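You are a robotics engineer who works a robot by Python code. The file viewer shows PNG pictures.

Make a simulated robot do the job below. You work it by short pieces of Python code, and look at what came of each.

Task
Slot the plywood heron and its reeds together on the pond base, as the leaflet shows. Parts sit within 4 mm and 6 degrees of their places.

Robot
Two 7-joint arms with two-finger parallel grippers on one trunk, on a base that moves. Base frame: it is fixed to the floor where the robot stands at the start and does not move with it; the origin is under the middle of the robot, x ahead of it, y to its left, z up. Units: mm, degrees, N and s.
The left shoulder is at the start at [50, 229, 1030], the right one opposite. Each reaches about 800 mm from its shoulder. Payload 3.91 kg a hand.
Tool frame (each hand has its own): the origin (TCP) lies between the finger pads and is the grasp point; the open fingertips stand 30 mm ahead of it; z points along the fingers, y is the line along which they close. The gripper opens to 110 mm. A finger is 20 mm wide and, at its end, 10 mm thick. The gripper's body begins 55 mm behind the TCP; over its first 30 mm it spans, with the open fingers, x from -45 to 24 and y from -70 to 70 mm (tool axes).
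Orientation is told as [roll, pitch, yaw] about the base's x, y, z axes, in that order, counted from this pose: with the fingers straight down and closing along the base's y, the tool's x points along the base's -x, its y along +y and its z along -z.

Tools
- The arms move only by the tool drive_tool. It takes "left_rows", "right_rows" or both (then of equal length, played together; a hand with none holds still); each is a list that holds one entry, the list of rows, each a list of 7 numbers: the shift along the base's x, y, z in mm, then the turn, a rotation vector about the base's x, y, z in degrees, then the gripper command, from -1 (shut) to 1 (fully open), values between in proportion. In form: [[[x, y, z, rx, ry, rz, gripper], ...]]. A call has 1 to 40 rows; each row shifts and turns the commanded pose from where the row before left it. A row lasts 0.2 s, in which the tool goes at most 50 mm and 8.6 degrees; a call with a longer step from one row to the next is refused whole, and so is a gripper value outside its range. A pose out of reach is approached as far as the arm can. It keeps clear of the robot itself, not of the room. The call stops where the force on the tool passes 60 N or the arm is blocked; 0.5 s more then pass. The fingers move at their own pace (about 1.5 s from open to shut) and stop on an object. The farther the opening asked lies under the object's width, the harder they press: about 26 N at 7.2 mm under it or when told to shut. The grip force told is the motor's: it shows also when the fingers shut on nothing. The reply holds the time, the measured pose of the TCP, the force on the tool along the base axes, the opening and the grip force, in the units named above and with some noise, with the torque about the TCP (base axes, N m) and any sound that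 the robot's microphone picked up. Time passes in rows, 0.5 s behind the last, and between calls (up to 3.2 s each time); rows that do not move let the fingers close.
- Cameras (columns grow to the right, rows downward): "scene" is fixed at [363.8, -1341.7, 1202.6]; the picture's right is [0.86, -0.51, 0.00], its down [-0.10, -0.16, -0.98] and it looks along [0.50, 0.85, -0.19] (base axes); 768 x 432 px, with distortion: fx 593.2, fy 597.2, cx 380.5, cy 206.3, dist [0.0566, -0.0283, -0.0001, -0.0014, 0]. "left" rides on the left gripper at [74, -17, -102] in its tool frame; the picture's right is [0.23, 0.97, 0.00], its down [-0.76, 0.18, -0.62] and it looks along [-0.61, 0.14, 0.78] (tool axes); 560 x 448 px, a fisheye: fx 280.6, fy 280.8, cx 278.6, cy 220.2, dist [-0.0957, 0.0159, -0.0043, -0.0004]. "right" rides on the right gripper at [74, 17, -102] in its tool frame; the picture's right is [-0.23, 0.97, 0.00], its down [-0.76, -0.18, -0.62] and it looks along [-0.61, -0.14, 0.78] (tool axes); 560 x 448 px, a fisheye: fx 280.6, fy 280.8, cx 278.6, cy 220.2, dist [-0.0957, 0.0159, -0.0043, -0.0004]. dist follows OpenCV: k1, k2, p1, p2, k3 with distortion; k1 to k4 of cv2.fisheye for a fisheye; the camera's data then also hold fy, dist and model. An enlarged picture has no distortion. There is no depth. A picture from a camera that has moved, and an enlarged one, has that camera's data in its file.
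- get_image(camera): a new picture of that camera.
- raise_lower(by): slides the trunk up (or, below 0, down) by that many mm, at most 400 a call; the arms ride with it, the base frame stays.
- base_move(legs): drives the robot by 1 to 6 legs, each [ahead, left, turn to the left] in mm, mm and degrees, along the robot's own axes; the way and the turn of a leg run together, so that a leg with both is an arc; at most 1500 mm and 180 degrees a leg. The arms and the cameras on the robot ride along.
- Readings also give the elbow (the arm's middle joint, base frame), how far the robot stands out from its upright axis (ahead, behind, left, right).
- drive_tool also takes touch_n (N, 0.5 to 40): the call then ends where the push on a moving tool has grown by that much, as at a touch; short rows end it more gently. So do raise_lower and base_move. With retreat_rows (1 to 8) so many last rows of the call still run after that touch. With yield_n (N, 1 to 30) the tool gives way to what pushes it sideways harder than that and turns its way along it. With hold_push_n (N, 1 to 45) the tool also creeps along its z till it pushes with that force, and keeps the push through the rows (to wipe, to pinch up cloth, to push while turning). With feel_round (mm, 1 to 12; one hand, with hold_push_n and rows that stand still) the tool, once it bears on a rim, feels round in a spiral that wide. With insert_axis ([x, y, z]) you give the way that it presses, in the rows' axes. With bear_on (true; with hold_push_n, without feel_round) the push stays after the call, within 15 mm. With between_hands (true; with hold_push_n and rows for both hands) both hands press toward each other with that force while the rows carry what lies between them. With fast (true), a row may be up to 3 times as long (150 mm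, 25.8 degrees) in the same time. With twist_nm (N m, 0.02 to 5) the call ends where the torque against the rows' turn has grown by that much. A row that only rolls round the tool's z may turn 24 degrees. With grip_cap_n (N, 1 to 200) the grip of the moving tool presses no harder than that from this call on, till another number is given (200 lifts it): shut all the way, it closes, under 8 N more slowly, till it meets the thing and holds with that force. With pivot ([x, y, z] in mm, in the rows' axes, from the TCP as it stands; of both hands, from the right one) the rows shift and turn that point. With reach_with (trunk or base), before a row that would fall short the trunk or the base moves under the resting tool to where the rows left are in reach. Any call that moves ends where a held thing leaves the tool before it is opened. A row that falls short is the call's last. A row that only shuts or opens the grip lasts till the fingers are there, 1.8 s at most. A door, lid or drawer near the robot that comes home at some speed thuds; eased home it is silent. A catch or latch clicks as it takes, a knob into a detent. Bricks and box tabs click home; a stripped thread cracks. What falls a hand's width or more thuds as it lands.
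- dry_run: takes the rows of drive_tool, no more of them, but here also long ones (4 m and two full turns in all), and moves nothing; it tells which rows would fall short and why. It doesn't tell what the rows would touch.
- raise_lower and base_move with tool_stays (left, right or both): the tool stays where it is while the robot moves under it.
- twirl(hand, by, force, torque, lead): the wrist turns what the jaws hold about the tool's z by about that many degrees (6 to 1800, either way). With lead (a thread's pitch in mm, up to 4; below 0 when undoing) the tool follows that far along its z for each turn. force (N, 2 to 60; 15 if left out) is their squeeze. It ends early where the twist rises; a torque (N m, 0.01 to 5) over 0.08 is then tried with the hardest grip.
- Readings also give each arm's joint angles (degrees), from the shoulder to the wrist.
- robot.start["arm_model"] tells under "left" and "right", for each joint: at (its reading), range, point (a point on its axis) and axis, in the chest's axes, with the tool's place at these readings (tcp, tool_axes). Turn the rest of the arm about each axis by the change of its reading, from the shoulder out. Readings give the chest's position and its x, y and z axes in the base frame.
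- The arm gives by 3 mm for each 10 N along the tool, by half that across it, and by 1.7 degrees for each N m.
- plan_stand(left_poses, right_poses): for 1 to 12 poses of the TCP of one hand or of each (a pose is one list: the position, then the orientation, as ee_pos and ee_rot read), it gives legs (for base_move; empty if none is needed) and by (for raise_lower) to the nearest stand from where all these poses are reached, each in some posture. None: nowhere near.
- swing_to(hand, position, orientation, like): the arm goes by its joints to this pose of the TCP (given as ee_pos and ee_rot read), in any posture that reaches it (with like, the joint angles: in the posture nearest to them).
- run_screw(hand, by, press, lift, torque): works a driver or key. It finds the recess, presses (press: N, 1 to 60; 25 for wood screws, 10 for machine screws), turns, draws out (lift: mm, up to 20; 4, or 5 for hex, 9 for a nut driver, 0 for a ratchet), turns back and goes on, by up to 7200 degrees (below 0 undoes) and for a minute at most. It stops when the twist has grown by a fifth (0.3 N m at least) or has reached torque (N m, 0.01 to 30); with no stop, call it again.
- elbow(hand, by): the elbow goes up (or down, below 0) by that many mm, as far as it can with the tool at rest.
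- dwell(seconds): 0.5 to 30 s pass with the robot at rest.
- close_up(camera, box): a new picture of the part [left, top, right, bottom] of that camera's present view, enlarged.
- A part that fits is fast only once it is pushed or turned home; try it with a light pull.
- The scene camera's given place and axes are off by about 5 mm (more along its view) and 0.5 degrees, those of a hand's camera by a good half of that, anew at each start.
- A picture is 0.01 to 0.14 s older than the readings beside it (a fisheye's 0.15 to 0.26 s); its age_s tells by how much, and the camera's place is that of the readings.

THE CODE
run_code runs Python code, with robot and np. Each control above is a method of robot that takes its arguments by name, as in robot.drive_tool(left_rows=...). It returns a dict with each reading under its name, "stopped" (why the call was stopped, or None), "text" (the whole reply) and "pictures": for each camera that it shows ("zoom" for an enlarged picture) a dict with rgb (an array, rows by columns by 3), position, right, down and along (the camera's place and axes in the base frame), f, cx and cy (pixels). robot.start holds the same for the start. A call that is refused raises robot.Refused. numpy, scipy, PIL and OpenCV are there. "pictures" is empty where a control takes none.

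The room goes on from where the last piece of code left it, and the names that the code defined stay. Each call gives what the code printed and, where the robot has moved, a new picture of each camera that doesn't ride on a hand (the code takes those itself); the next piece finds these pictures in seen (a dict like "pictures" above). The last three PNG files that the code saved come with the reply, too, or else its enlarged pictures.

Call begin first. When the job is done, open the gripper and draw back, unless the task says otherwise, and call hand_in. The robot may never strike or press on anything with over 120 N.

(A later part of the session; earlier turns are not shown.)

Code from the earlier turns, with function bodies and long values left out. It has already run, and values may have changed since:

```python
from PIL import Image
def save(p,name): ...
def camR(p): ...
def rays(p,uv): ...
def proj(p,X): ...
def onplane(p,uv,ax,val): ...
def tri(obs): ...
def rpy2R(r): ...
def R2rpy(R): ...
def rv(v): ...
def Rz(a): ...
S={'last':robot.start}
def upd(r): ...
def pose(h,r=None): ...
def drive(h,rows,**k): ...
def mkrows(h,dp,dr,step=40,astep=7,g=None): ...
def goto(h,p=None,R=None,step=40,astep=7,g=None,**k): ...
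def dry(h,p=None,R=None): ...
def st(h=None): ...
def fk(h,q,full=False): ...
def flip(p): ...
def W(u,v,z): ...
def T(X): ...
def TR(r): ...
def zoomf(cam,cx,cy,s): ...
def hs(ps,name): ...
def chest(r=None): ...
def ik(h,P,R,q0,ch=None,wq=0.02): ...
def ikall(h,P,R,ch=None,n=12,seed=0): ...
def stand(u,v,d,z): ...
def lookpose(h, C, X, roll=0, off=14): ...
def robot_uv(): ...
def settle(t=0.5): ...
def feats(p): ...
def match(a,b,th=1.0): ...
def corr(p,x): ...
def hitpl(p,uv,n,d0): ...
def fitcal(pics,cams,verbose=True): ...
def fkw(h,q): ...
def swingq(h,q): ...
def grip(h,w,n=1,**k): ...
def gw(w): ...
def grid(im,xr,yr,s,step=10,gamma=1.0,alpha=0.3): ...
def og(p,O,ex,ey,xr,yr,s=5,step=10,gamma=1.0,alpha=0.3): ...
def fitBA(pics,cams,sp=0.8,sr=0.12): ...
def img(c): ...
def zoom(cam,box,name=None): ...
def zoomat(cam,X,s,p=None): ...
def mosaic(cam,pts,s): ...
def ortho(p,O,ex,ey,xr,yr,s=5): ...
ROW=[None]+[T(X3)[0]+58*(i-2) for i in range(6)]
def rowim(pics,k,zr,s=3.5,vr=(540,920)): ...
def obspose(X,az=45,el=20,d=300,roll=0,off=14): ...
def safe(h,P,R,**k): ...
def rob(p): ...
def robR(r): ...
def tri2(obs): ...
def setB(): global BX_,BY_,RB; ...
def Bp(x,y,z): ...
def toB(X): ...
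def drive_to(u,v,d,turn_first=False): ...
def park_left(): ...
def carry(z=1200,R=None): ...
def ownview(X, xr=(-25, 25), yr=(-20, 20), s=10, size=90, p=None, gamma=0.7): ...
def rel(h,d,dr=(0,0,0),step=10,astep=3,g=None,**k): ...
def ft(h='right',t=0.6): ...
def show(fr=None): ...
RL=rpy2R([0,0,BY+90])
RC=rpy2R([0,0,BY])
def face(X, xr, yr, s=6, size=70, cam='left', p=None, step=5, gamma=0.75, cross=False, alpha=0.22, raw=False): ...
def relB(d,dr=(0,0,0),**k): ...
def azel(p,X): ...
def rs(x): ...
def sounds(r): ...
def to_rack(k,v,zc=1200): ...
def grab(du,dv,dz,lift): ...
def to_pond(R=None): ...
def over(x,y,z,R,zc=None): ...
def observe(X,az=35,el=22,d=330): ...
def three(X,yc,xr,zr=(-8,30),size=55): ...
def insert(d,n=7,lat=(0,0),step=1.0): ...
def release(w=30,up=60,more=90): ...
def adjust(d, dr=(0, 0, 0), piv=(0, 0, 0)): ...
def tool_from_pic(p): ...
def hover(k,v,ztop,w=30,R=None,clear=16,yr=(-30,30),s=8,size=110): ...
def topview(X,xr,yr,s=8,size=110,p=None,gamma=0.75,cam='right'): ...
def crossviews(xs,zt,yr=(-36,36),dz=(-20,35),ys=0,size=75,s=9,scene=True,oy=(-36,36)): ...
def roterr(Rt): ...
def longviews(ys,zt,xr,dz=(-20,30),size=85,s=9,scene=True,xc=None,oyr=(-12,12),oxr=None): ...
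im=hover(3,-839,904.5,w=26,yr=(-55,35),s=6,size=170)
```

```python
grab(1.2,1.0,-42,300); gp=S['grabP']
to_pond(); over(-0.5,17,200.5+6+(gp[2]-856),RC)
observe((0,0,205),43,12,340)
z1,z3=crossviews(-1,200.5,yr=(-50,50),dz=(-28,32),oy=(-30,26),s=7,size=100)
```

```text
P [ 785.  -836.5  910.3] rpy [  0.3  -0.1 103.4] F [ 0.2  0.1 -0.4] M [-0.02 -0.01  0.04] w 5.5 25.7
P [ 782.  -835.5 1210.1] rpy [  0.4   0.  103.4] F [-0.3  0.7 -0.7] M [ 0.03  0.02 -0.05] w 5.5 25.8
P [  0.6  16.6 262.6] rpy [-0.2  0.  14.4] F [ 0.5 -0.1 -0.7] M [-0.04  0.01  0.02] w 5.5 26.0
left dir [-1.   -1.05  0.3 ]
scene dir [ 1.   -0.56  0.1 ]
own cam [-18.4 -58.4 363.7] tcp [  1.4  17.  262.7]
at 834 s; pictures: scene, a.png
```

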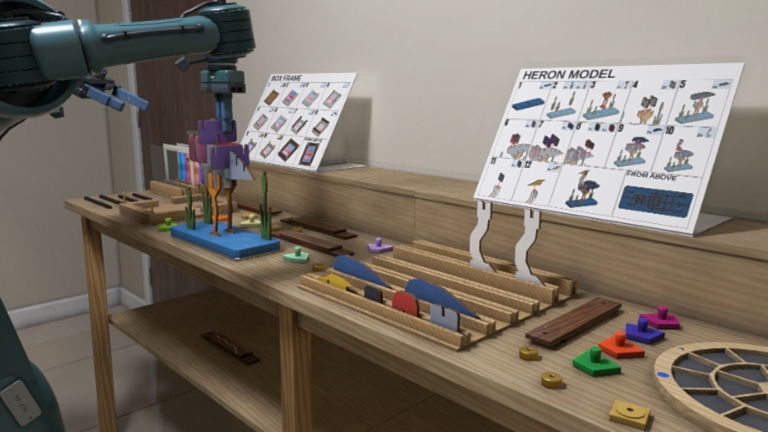

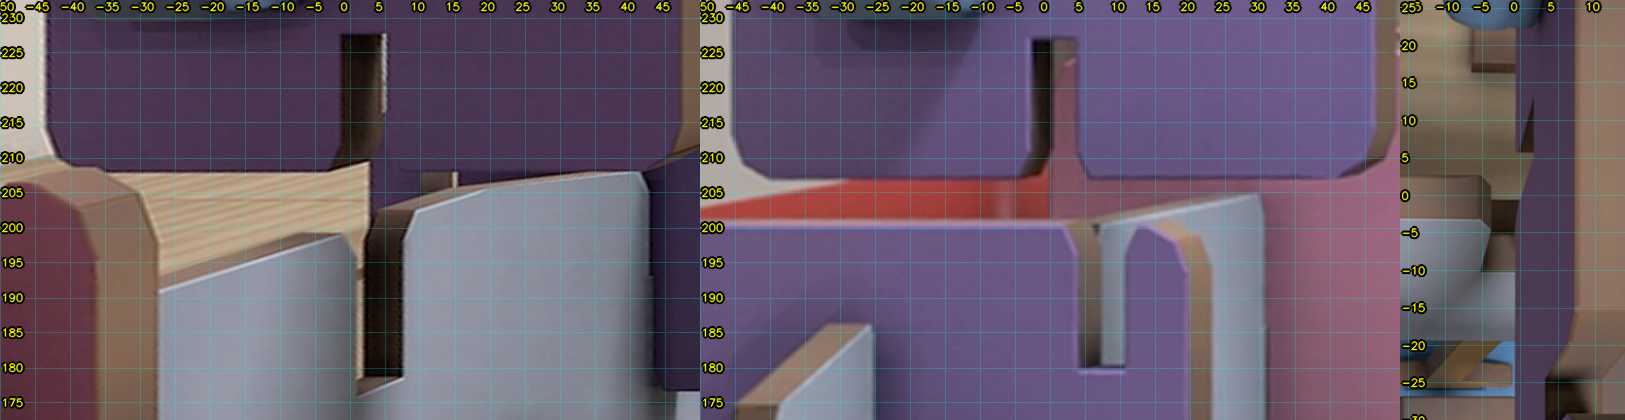

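```python
adjust((-2.15,1.55,-3.5))
z1,z3=crossviews(-1,200.5,yr=(-20,20),dz=(-27,26),oy=(-22,18),s=9,size=70,scene=False)
```

```text
P [ -1.1  19.7 258.5] rpy [-0.2  0.  14.4] F [-0.7  0.5 -0.1] M [ 0.02 -0.03  0.01] w 5.5 26.1
left dir [-1.   -1.05  0.3 ]
own cam [-19.1 -56.7 361. ] tcp [  0.7  18.8 260.1]
at 835 s; pictures: scene, a.png
```

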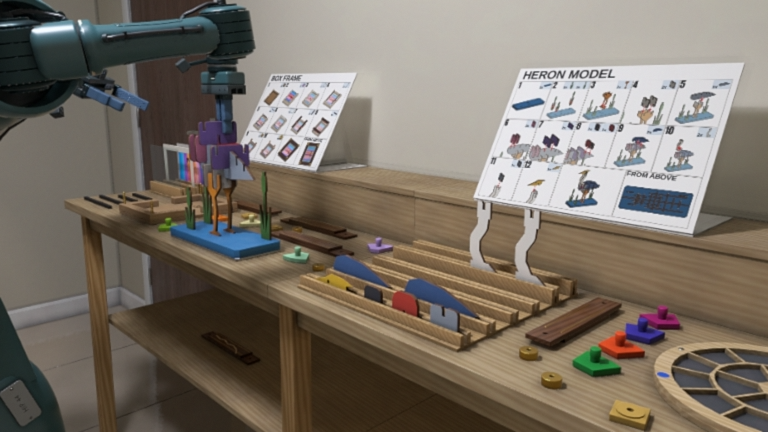

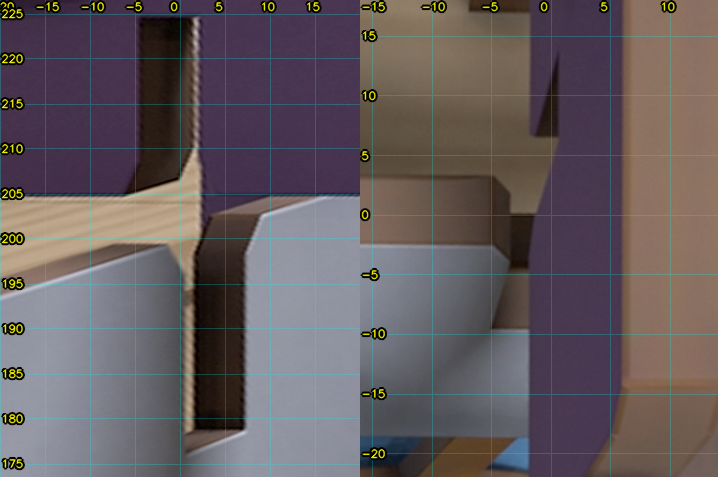

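```python
insert(49,n=3,lat=(-0.65,0.5),step=1.3)
z1,z3=crossviews(-1,200.5,yr=(-50,50),dz=(-50,15),s=6,size=100)
```

```text
STOP: stopped in row 38 (right hand): the force on the tool changed by as much as was asked; the commanded pose now lies on the row's line, as far along as the tool got
sank 48.9 []
P [ -2.4  19.6 209.6] rpy [-0.2  0.  14.4] F [-0.1 -0.2 -0.1] M [ 0.01  0.01 -0.01] w 5.5 25.8
left dir [-1.   -1.05  0.3 ]
scene dir [ 1.   -0.56  0.1 ]
own cam [-20.4 -57.  311.4] tcp [ -0.6  18.6 210.6]
at 845 s; pictures: scene, a.png
```

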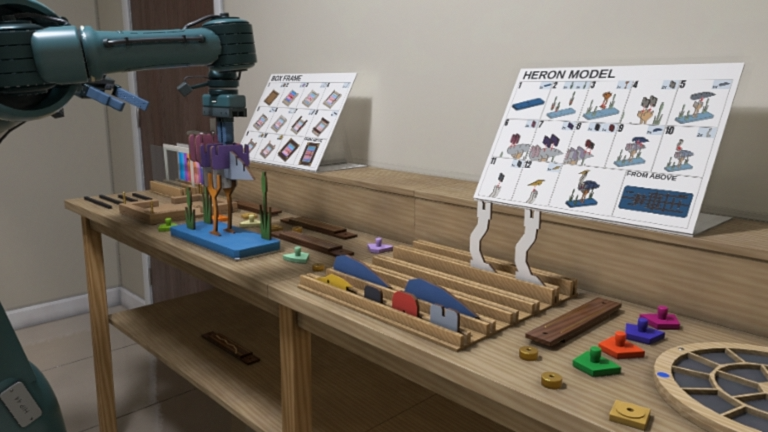

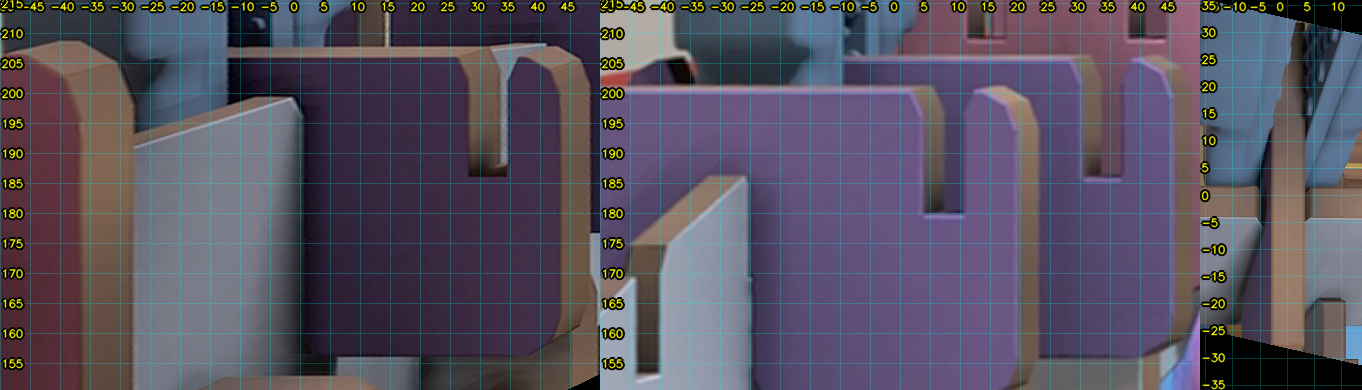

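```python
release(16,45,70)
to_rack(1,-740,1220)
P,R=lookpose('right',W(530,-740,1010),W(690,-730,880),0); print(T(P))
safe('right',W(620,-740,1150),TR([0,-20,30])); safe('right',P,R); settle(1)
fr2=mosaic('right',[W(u,v,z) for u,z in ((670,880),(728,890)) for v in (-590,-660,-730,-800,-870)],100)
ROW[1]=667.2; ROW[2]=725.3
Image.fromarray(np.vstack([rowim(fr2,2,(860,915),4),rowim(fr2,1,(855,905),4)])).save('a.png')
safe('right',W(620,-740,1100),TR([0,-10,40]))
```

```text
P [ -2.4  19.6 209.6] rpy [-0.2  0.  14.4] F [ 0.5  0.1 -0.2] M [-0.01  0.    0.02] w 16.3 0.0
[ 651.66 -743.39  973.18]
at 866 s; pictures: scene, a.png
```

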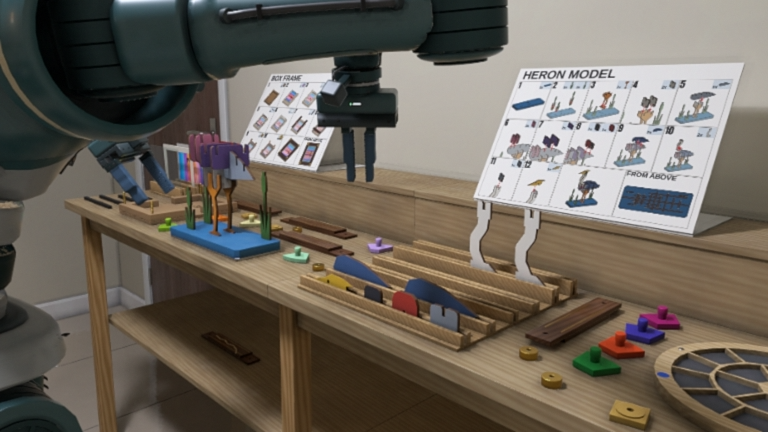

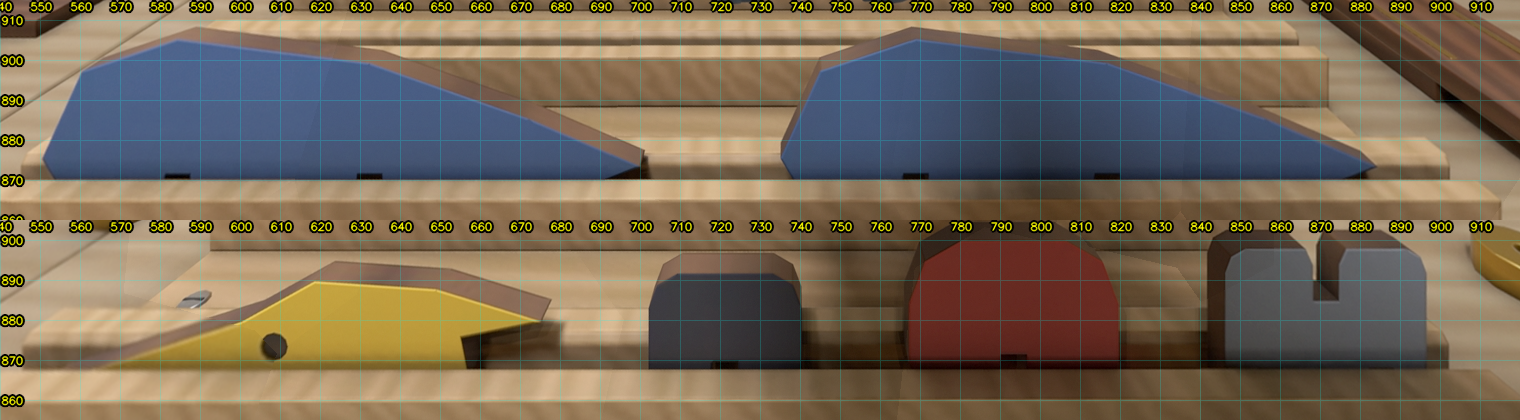

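```python
im=hover(1,-777.3,900,w=26,yr=(-50,25),s=7,size=150); hs([im],'a.png'); st()
```

```text
P [ 665.5 -777.   946.5] rpy [  0.    0.1 103.5] F [ 1.1  0.6 -0.3] M [ 0.    0.01 -0.04] w 26.5 0.0
[ 663.87 -777.32  946.69]
left [540.8, -191.0, 1031.5] [-0.2, -34.8, -32.7] F [0.0, -0.6, 0.2] T [0.04, 0.04, 0.02] w 110.1 0.0 q [23.1, 84.6, -32.8, 137.0, 83.6, -52.4, -6.7] elb [175.3, -11.2, 1201.8]
right [827.4, -601.6, 946.5] [0.0, 0.1, 103.5] F [0.9, 0.8, -0.3] T [0.0, 0.01, -0.04] w 26.5 0.0 q [84.9, 52.1, -101.3, 100.0, 84.0, -75.6, -32.2] elb [715.1, -869.5, 1211.8]
t 872.4 robot [300.9, -540.4, 22.4] out [519.0, 295.0, 602.0, 528.0] chest [305.1, -539.7, 1235.0]
at 872 s; pictures: scene, a.png
```

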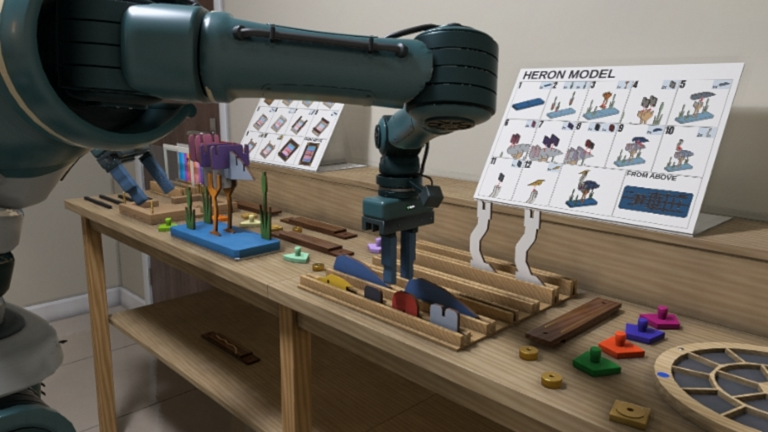

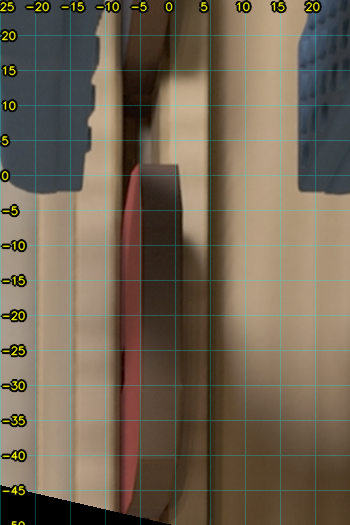

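```python
ROW[1:]=[663,723,783,843,903,963]
Image.fromarray(np.vstack([rowim(fr2,2,(862,915),4),rowim(fr2,1,(862,912),4)])).save('a.png')
```

```text
at 872 s; pictures: a.png
```

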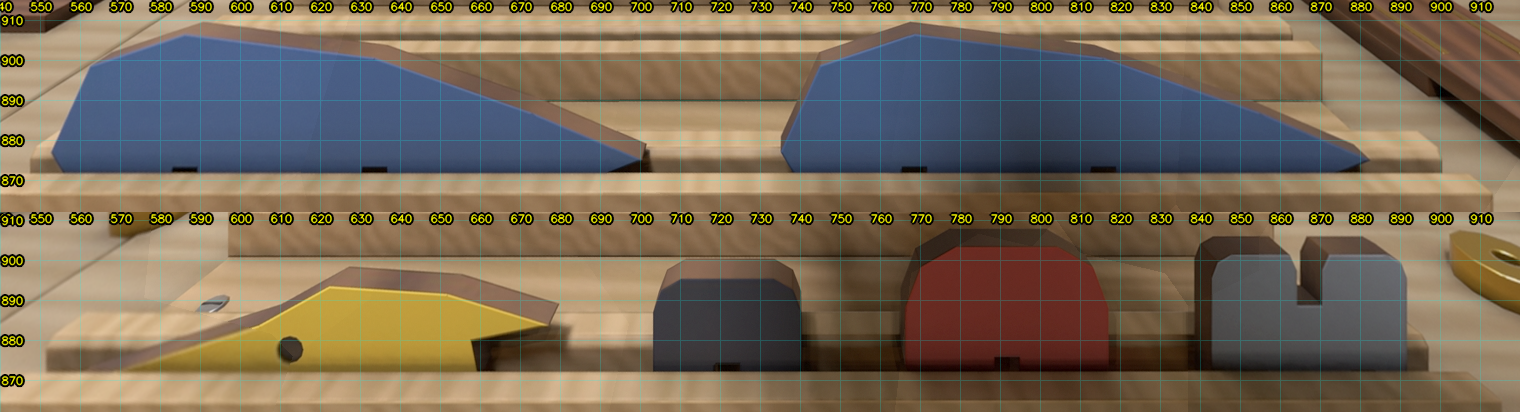

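```python
grab(-2.2,1.9,-39,300); gp=S['grabP']
to_pond(); over(77,16,186+7+(gp[2]-857),RC)
observe((78,0,185),25,15,360); st('left')
z1,z3=crossviews(77,182,yr=(-32,32),dz=(-22,40),oy=(-28,28),s=8,size=80)
```

```text
P [ 664.3 -775.9  907.4] rpy [  0.2   0.  103.6] F [-2.4  0.   0.1] M [ 0.03  0.09 -0.03] w 5.5 25.7
P [ 665.3 -775.2 1205.3] rpy [  0.1   0.1 103.5] F [ 0.9 -0.7 -0.5] M [-0.02  0.    0.01] w 5.5 26.4
P [ 76.4  16.  245.9] rpy [-0.2  0.  14.2] F [ 0.7 -0.7  0.7] M [-0.02  0.    0.01] w 5.5 25.9
Traceback (most recent call last):
  File "code94", line 4, in <module>
    observe((78,0,185),25,15,360); st('left')
    ~~~~~~~^^^^^^^^^^^^^^^^^^^^^^
  File "code49", line 21, in observe
    P,R=obspose(Bp(*X),az,el,d); safe('left',P,R); settle(0.8)
                                 ~~~~^^^^^^^^^^^^
  File "code31", line 4, in safe
    if not d.startswith('every'): raise RuntimeError(d)
                                  ^^^^^^^^^^^^^^^^^^^^^
RuntimeError: left hand would fall short: row 2, 3, 4, 5, 6, 7, 8 (row 2: joint 4 at its end (1 is at the shoulder); short by 24.0 mm and 2.0 degrees; the last pose is in reach with the trunk moved by -100.0 mm; with reach_with the robot looks for a place from which the rows are in reach)
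at 896 s; pictures: scene
```

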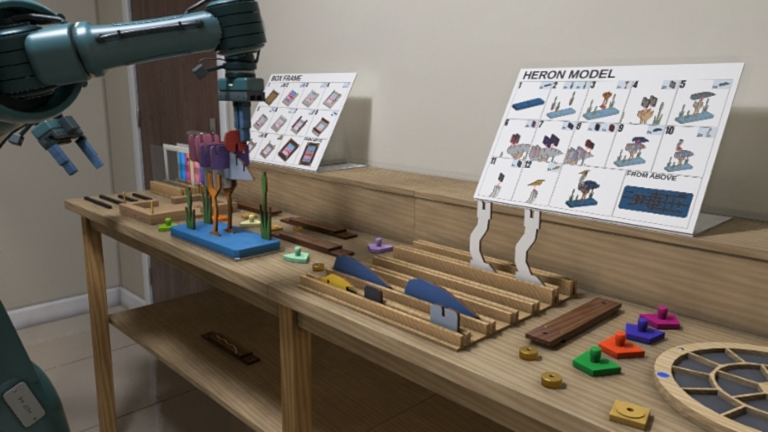

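```python
observe((78,0,185),42,25,370)
z1,z3=crossviews(77,182,yr=(-32,32),dz=(-22,40),oy=(-28,28),s=8,size=80)
```

```text
left dir [-1.   -1.1   0.68]
scene dir [ 1.   -0.6   0.13]
own cam [ 57.5 -60.8 347.1] tcp [ 77.3  14.5 246.1]
at 898 s; pictures: scene, a.png
```

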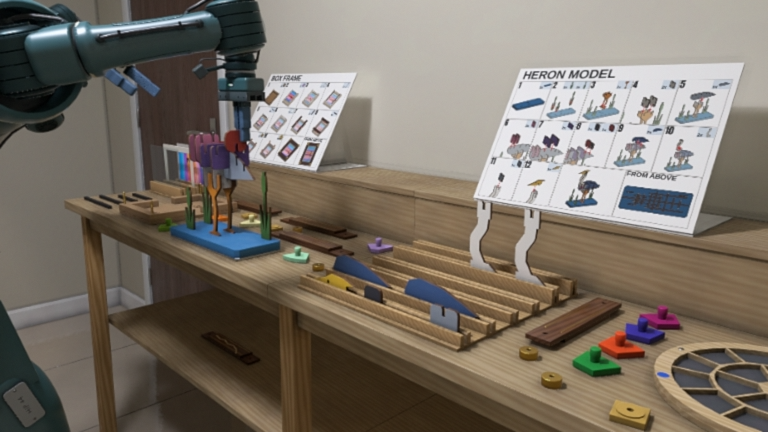

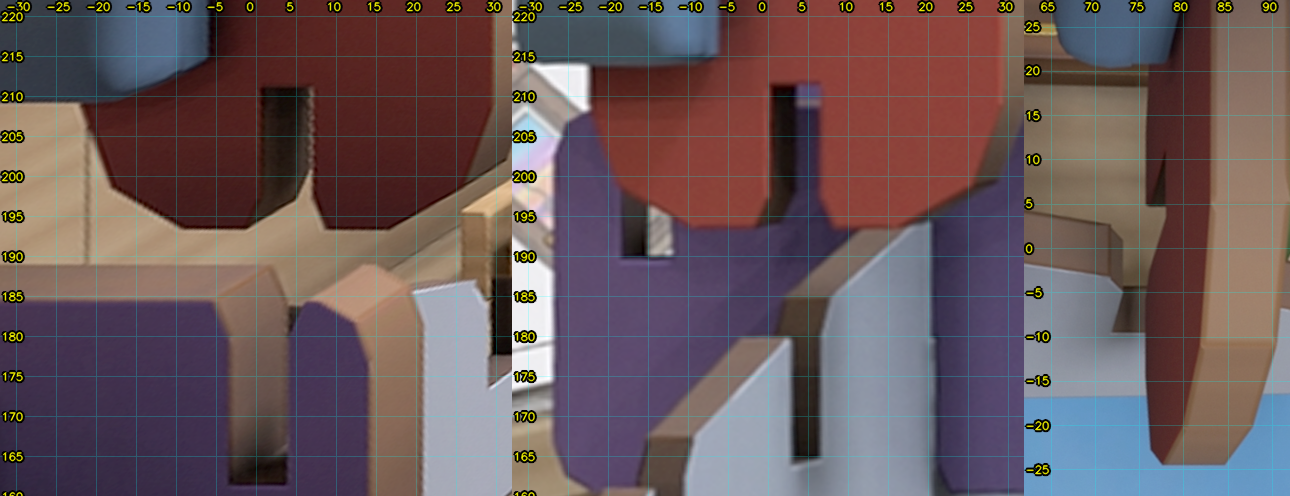

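```python
adjust((-1.05,4.1,-5.5))
z1,z3=crossviews(77,182,yr=(-20,20),dz=(-22,28),oy=(-22,18),s=9,size=70)
```

```text
P [ 76.4  19.3 240.4] rpy [-0.1  0.  14.4] F [-0.1 -0.4  0.1] M [-0.03 -0.02 -0.01] w 5.5 26.1
left dir [-1.   -1.1   0.68]
scene dir [ 1.   -0.6   0.13]
own cam [ 55.9 -55.8 342.9] tcp [ 75.6  19.8 242.1]
at 900 s; pictures: scene, a.png
```

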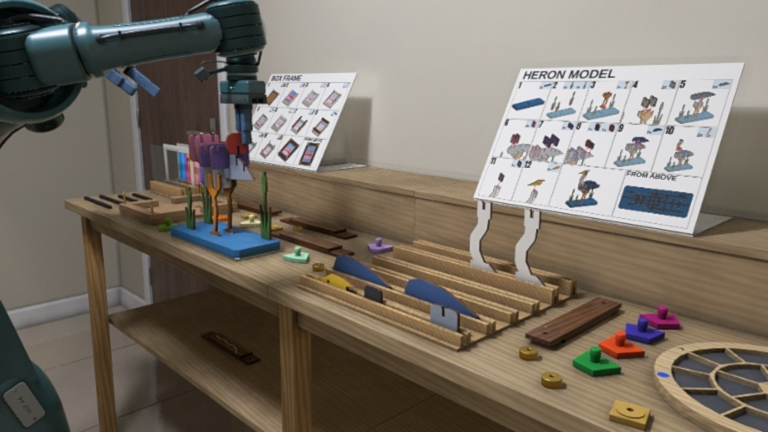

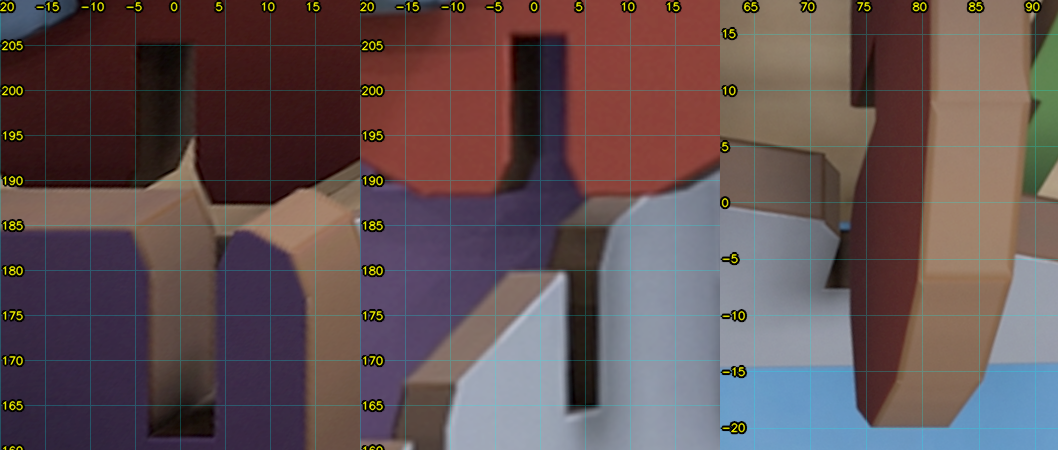

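```python
insert(42,n=3,step=1.2)
z1,z3=crossviews(77,182,yr=(-32,32),dz=(-42,18),s=7,size=90)
```

```text
sank 42.0 []
P [ 75.1  19.6 198.4] rpy [-0.2  0.  14.2] F [ 0.7  0.6 -0.3] M [-0.01 -0.01  0.01] w 5.5 25.8
left dir [-1.   -1.1   0.68]
scene dir [ 1.   -0.6   0.13]
own cam [ 56.9 -55.7 299.8] tcp [ 76.7  19.7 198.8]
at 908 s; pictures: scene, a.png
```

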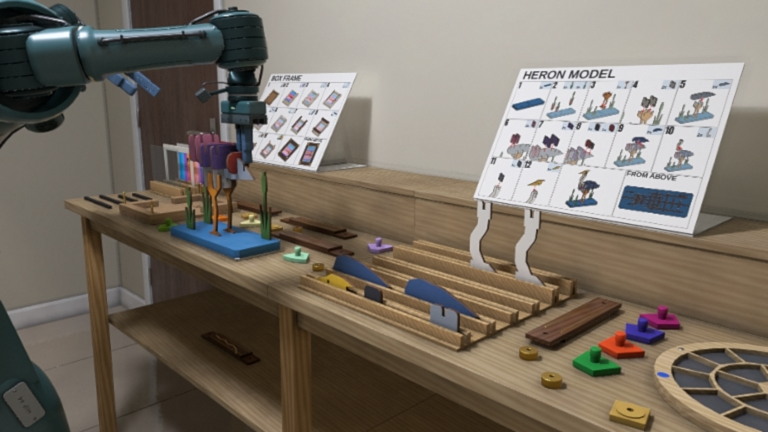

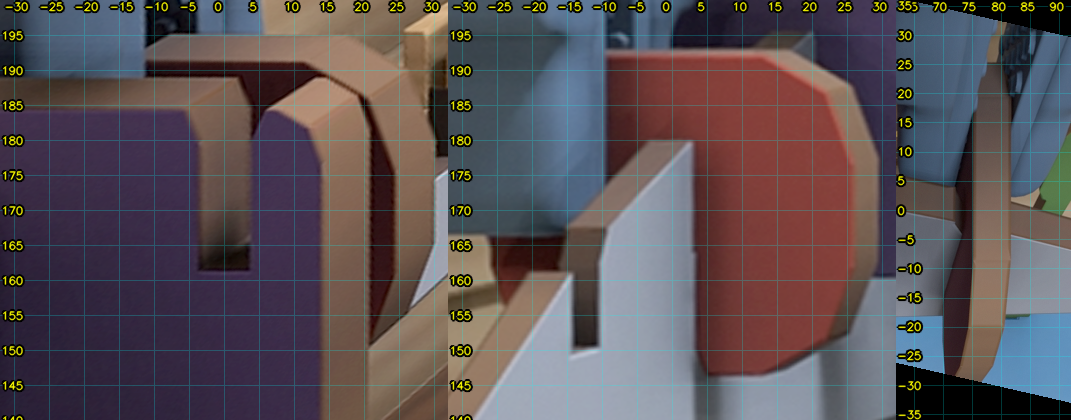

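```python
release(14,45,70)
to_rack(1,-706,1220); im=hover(1,-706,895.5,w=26,yr=(-50,25),s=7,size=150); hs([im],'a.png')
```

```text
P [ 75.4  19.9 198.4] rpy [ 0.   0.2 14.3] F [ 0.4 -0.1  0.5] M [ 0.02 -0.01 -0.01] w 14.5 0.1
P [ 663.1 -706.9  944.9] rpy [ -0.1   0.3 103.5] F [-0.8 -0.1 -0.1] M [ 0.01 -0.01  0.  ] w 26.5 0.1
[ 660.52 -707.04  945.33]
at 929 s; pictures: scene, a.png
```

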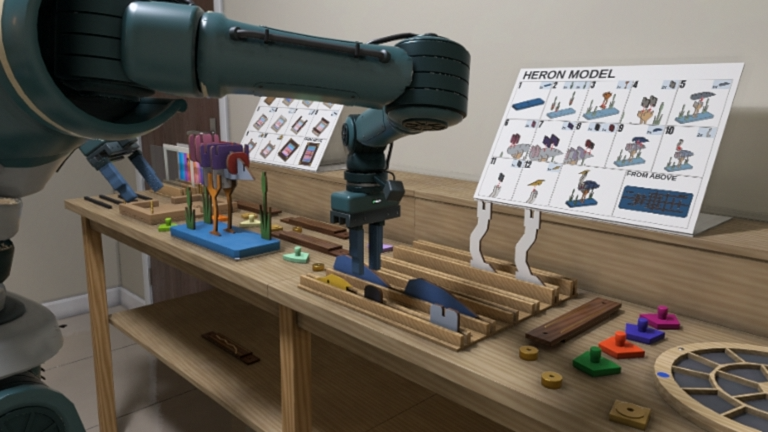

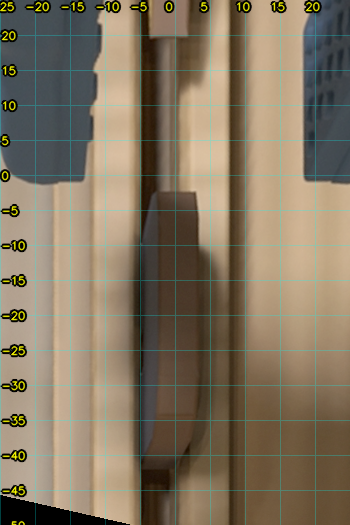

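```python
grab(0.5,-2.2,-38,300); gp=S['grabP']
to_pond(); over(105,16,174+8+(gp[2]-857),RC)
observe((105,0,175),42,25,390)
z1,z3=crossviews(105,168,yr=(-32,32),dz=(-22,40),oy=(-28,28),s=8,size=80)
```

```text
P [ 662.7 -709.6  907. ] rpy [ -0.1   0.3 103.5] F [1.1 0.3 0.7] M [-0.04 -0.07  0.  ] w 5.0 26.5
P [ 661.5 -710.8 1207.7] rpy [ -0.1   0.3 103.5] F [0.1 0.3 1. ] M [0.03 0.01 0.03] w 5.0 25.7
P [105.4  16.1 232.4] rpy [-0.1 -0.1 14.5] F [ 0.9 -0.2  0.5] M [0.   0.   0.04] w 5.0 26.1
Traceback (most recent call last):
  File "code99", line 4, in <module>
    observe((105,0,175),42,25,390)
    ~~~~~~~^^^^^^^^^^^^^^^^^^^^^^^
  File "code49", line 21, in observe
    P,R=obspose(Bp(*X),az,el,d); safe('left',P,R); settle(0.8)
                                 ~~~~^^^^^^^^^^^^
  File "code31", line 4, in safe
    if not d.startswith('every'): raise RuntimeError(d)
                                  ^^^^^^^^^^^^^^^^^^^^^
RuntimeError: left hand would fall short: row 4 (row 4: joint 4 at its end (1 is at the shoulder); short by 31.0 mm and 2.0 degrees; another posture of the arm reaches the last pose; with reach_with the robot looks for a place from which the rows are in reach)
at 952 s; pictures: scene
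```

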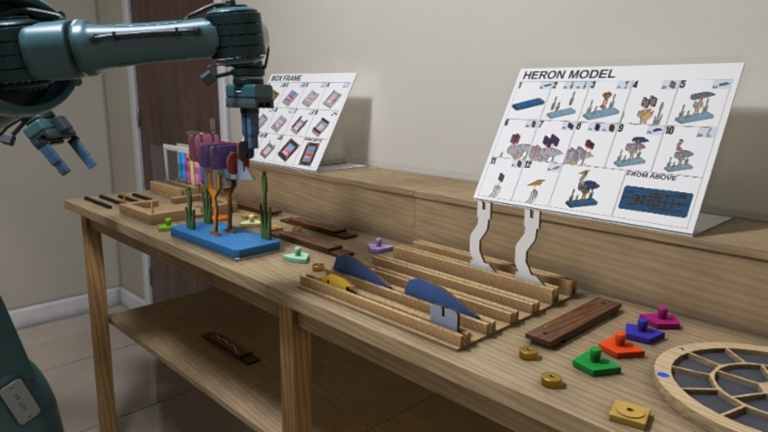

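```python
def observe(X,az=35,el=22,d=330):
    for da,dd in [(0,0),(0,-15),(3,-15),(3,-30),(6,-30),(10,-30)]:
        P,R=obspose(Bp(*X),az+da,el,d+dd)
        if dry('left',P,R).startswith('every'):
            goto('left',P,R); settle(0.8); print('observer',az+da,d+dd,toB(P).round()); return
    print('observer not reachable')
observe((105,0,175),42,22,380)
z1,z3=crossviews(105,168,yr=(-32,32),dz=(-22,40),oy=(-28,28),s=8,size=80)
```

```text
observer 42 365 [ -47. -148.  312.]
left dir [-1.   -1.1   0.61]
scene dir [ 1.   -0.62  0.14]
own cam [ 86.4 -59.4 333.9] tcp [105.8  16.3 233.1]
at 955 s; pictures: scene, a.png
```

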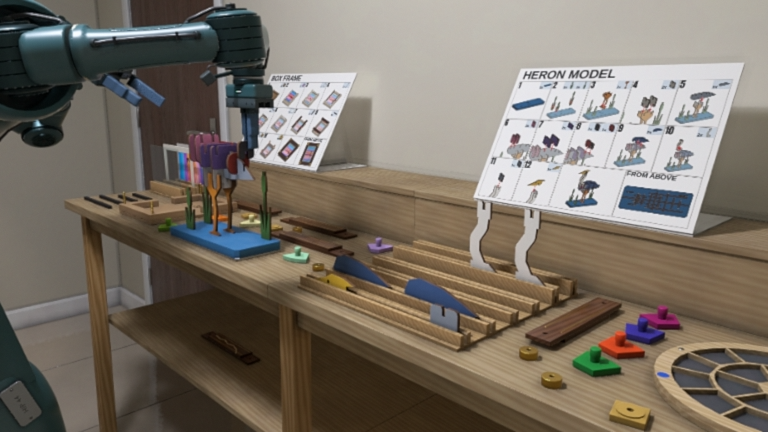

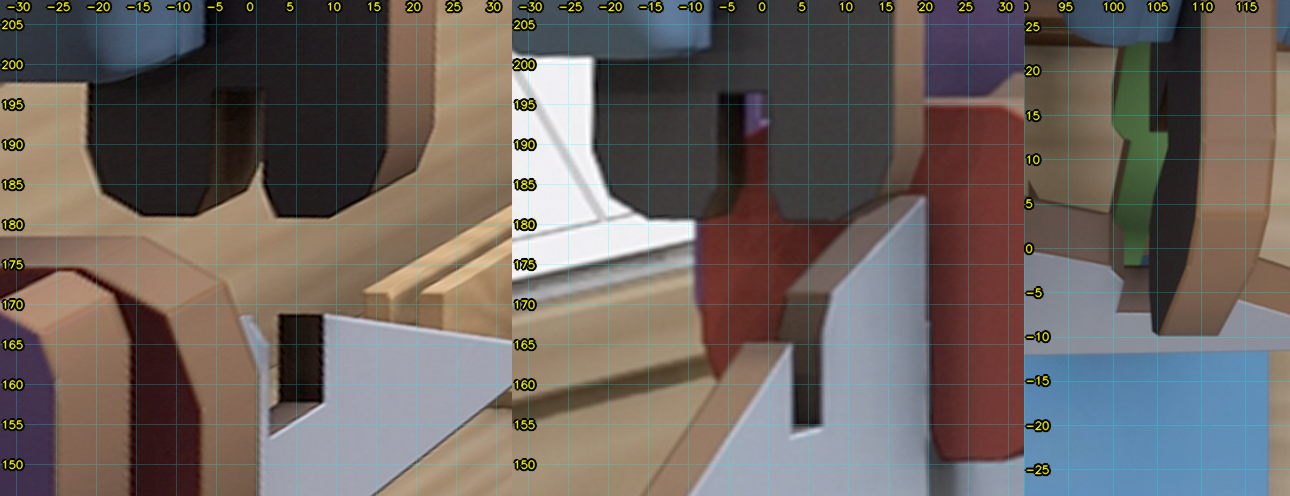

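```python
adjust((-1.2,-2.4,-7.5),(-0.4,0,0),(0,-14,-50))
z1,z3=crossviews(105,168,yr=(-20,20),dz=(-18,32),oy=(-15,25),s=9,size=70)
```

```text
P [103.6  14.9 224.1] rpy [-0.1  0.6 14.4] F [0.1 0.2 0.4] M [-0.01 -0.06 -0.02] w 5.0 25.3
left dir [-1.   -1.1   0.61]
scene dir [ 1.   -0.62  0.14]
own cam [ 85.8 -59.7 327.3] tcp [105.1  14.9 225.6]
at 957 s; pictures: scene, a.png
```

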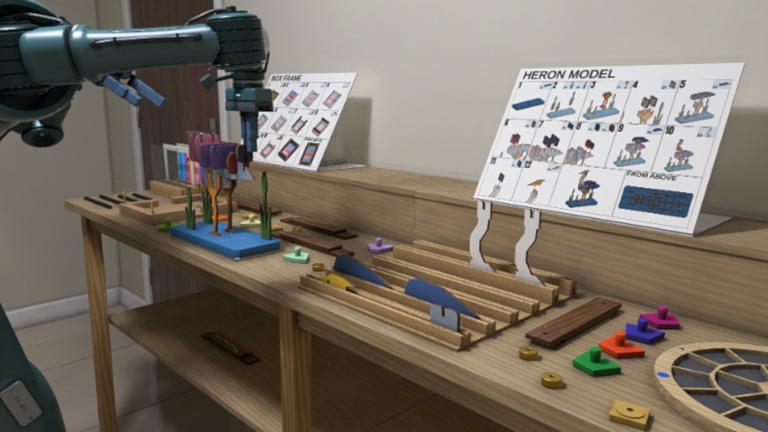

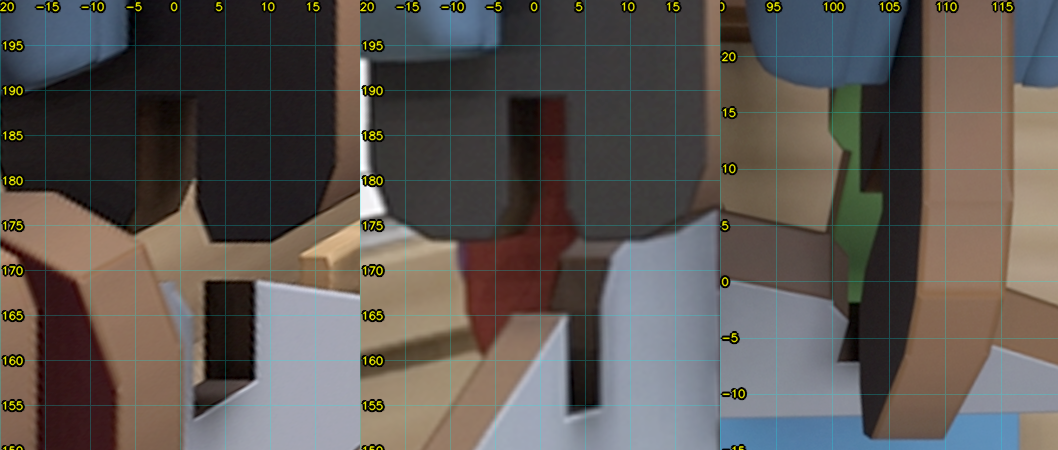

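```python
insert(36,n=2,step=1.0)
z1,z3=crossviews(105,168,yr=(-32,32),dz=(-38,22),s=7,size=90)
```

```text
sank 33.9 []
P [104.9  14.6 190.2] rpy [-0.1  0.5 14.4] F [ 0.8 -0.5 -0.4] M [0.01 0.02 0.01] w 5.0 25.5
left dir [-1.   -1.1   0.61]
scene dir [ 1.   -0.62  0.14]
own cam [ 85.3 -59.4 291.6] tcp [104.6  15.3 189.9]
at 965 s; pictures: scene, a.png
```

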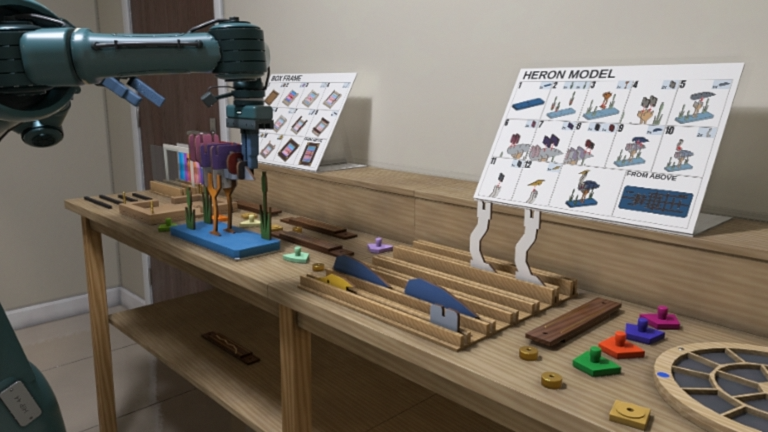

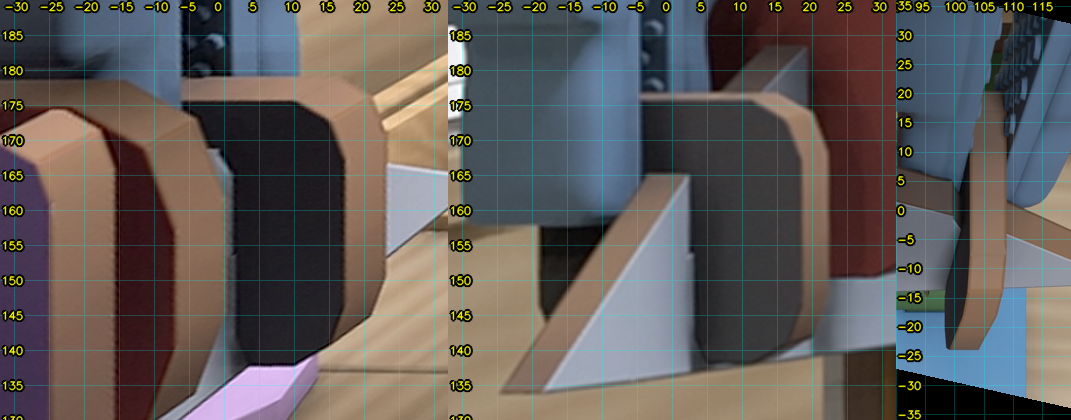

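```python
release(13,45,70)
i1,z1=face((10,-3,160),(-110,150),(110,245),4,220,step=10,cam='scene'); hs([i1],'b.png')
to_rack(2,-792,1220); im=hover(2,-792,903,w=26,yr=(-50,50),s=6,size=170); hs([im],'a.png')
```

```text
P [104.9  14.6 190.3] rpy [-0.1  0.5 14.4] F [0.5 0.5 0.5] M [ 0.04 -0.01 -0.02] w 13.3 0.0
P [ 725.1 -792.4  948.9] rpy [  0.2  -0.1 103.4] F [-0.7 -1.   0.3] M [0.   0.02 0.01] w 26.3 0.0
[ 722.92 -792.33  948.9 ]
at 987 s; pictures: scene, b.png, a.png
```

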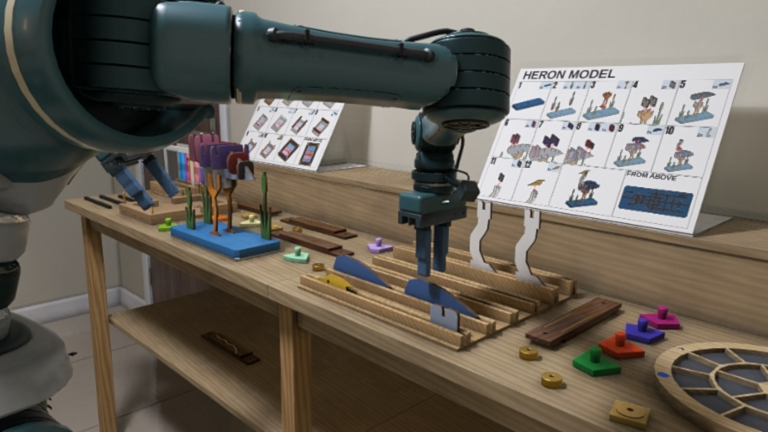

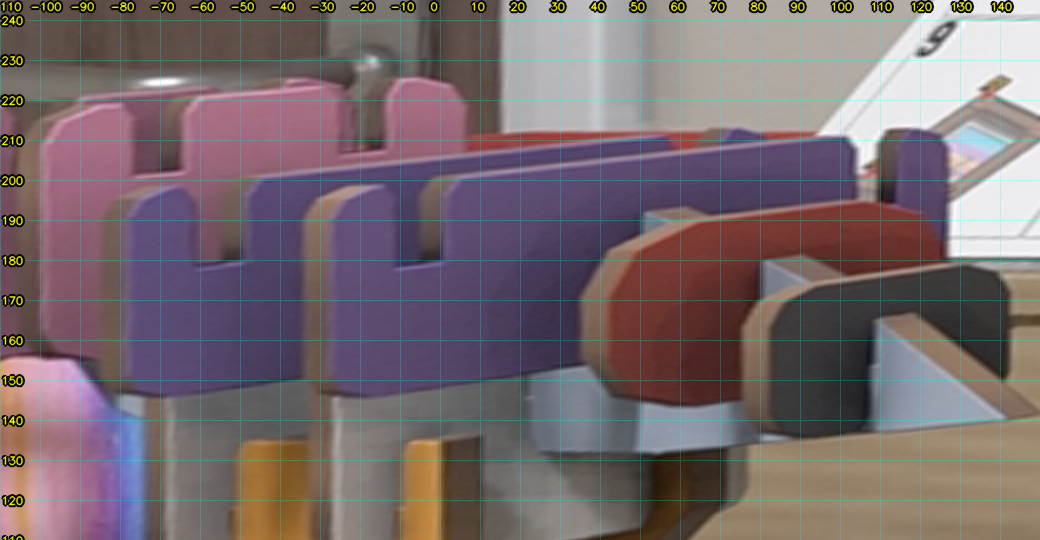

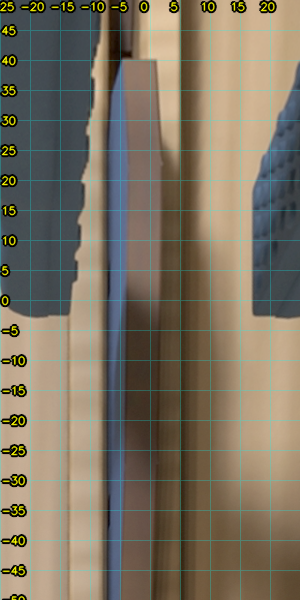

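```python
grab(-1.2,-2,-40.5,300); gp=S['grabP']
to_pond(); over(23.5,35,206+7+(gp[2]-857),RL)
observe((24,34,210),42,22,380)
z1,z3=longviews(35,205.7,(-15,65),dz=(-22,32),oyr=(-12,14))
```

```text
P [ 724.7 -795.3  906.3] rpy [  0.1  -0.2 103.4] F [ 2.   0.7 -0.3] M [-0.03 -0.09  0.04] w 5.2 26.6
P [ 724.  -794.3 1207.8] rpy [  0.3  -0.2 103.4] F [-0.5  0.  -1.1] M [ 0.01 -0.03 -0.01] w 5.2 25.9
P [ 21.7  35.2 263. ] rpy [  0.5  -0.1 104.6] F [0.5 0.1 0.9] M [-0.01 -0.01 -0.04] w 5.2 25.3
observer 42 380 [-138. -124.  353.]
left dir [-0.93 -1.    0.55]
scene dir [ 1.66 -1.    0.17]
own cam [ 98.9  16.1 365.7] tcp [ 23.3  33.9 264.5]
at 1014 s; pictures: scene, a.png
```

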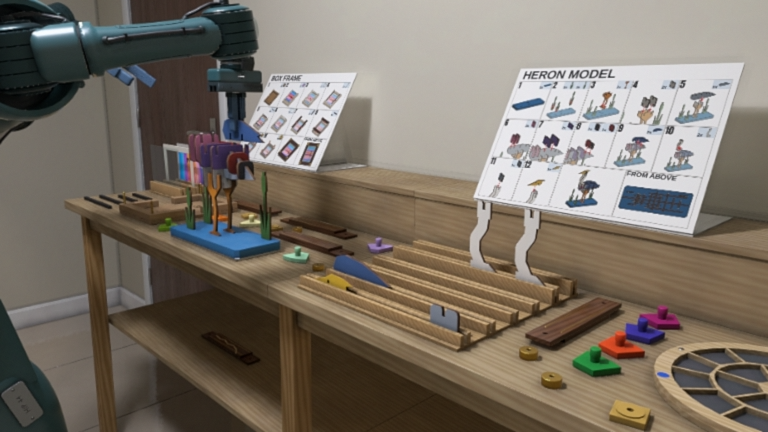

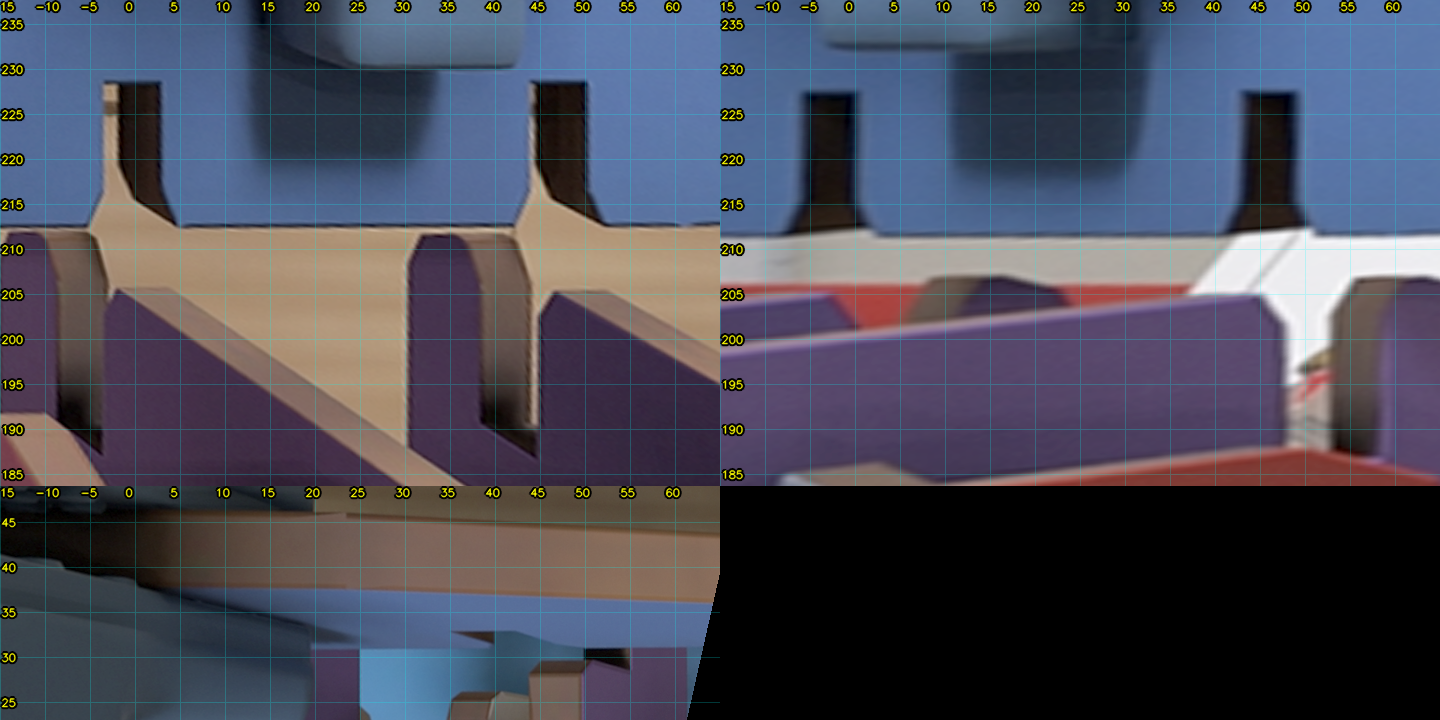

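```python
insert(42.5,n=3,lat=(-0.2,-0.5),step=1.2)
z1,z3=longviews(35,205.7,(-40,80),dz=(-40,22),s=6,size=110,oyr=(-12,14))
```

```text
sank 41.8 []
P [ 23.6  33.9 221.1] rpy [  0.6  -0.1 104.5] F [0.5 0.2 1.5] M [-0.07  0.03 -0.03] w 5.2 26.0
left dir [-0.91 -1.    0.55]
scene dir [ 1.66 -1.    0.17]
own cam [ 97.   15.6 321.9] tcp [ 21.2  33.3 220.8]
at 1023 s; pictures: scene, a.png
```

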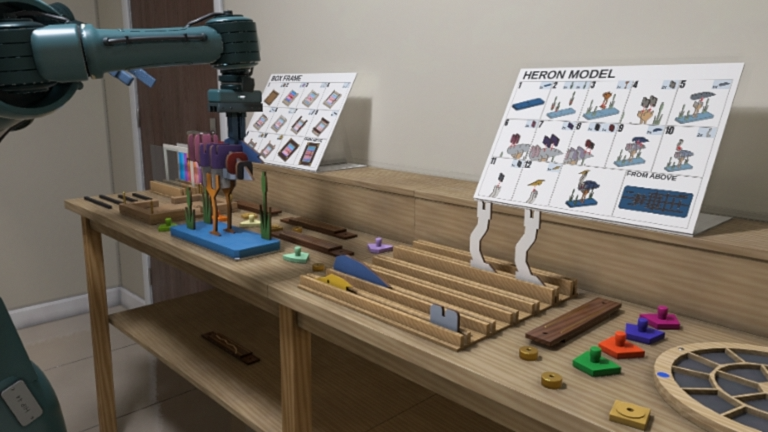

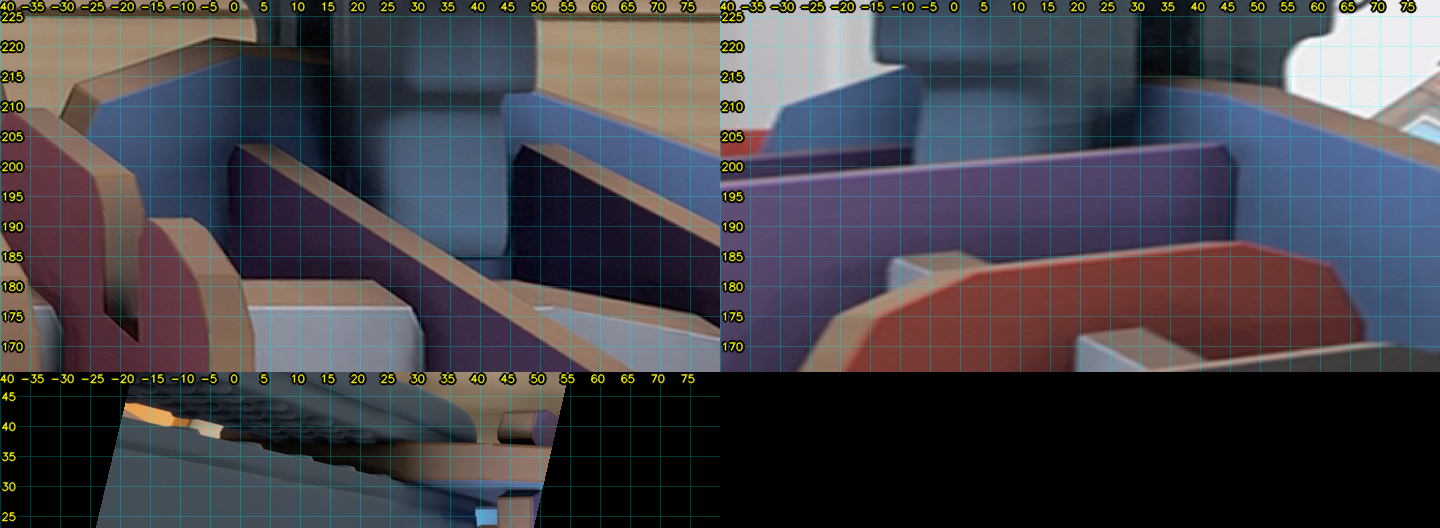

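```python
release(16,45,70)
i1,z1=face((24,32,200),(-50,130),(160,230),6,140,step=5); hs([i1],'b.png')
to_rack(2,-610,1220); im=hover(2,-610,903,w=26,yr=(-50,50),s=6,size=170); hs([im],'a.png')
```

```text
P [ 21.6  34.  219.7] rpy [  0.6  -0.1 104.5] F [-0.3  0.1 -0.1] M [ 0.02 -0.   -0.01] w 16.1 0.1
P [ 722.  -612.2  949.9] rpy [ -0.4   0.2 103.2] F [0.  0.2 1.7] M [-0.02  0.    0.03] w 26.4 0.1
[ 719.67 -611.44  950.18]
at 1041 s; pictures: scene, b.png, a.png
```

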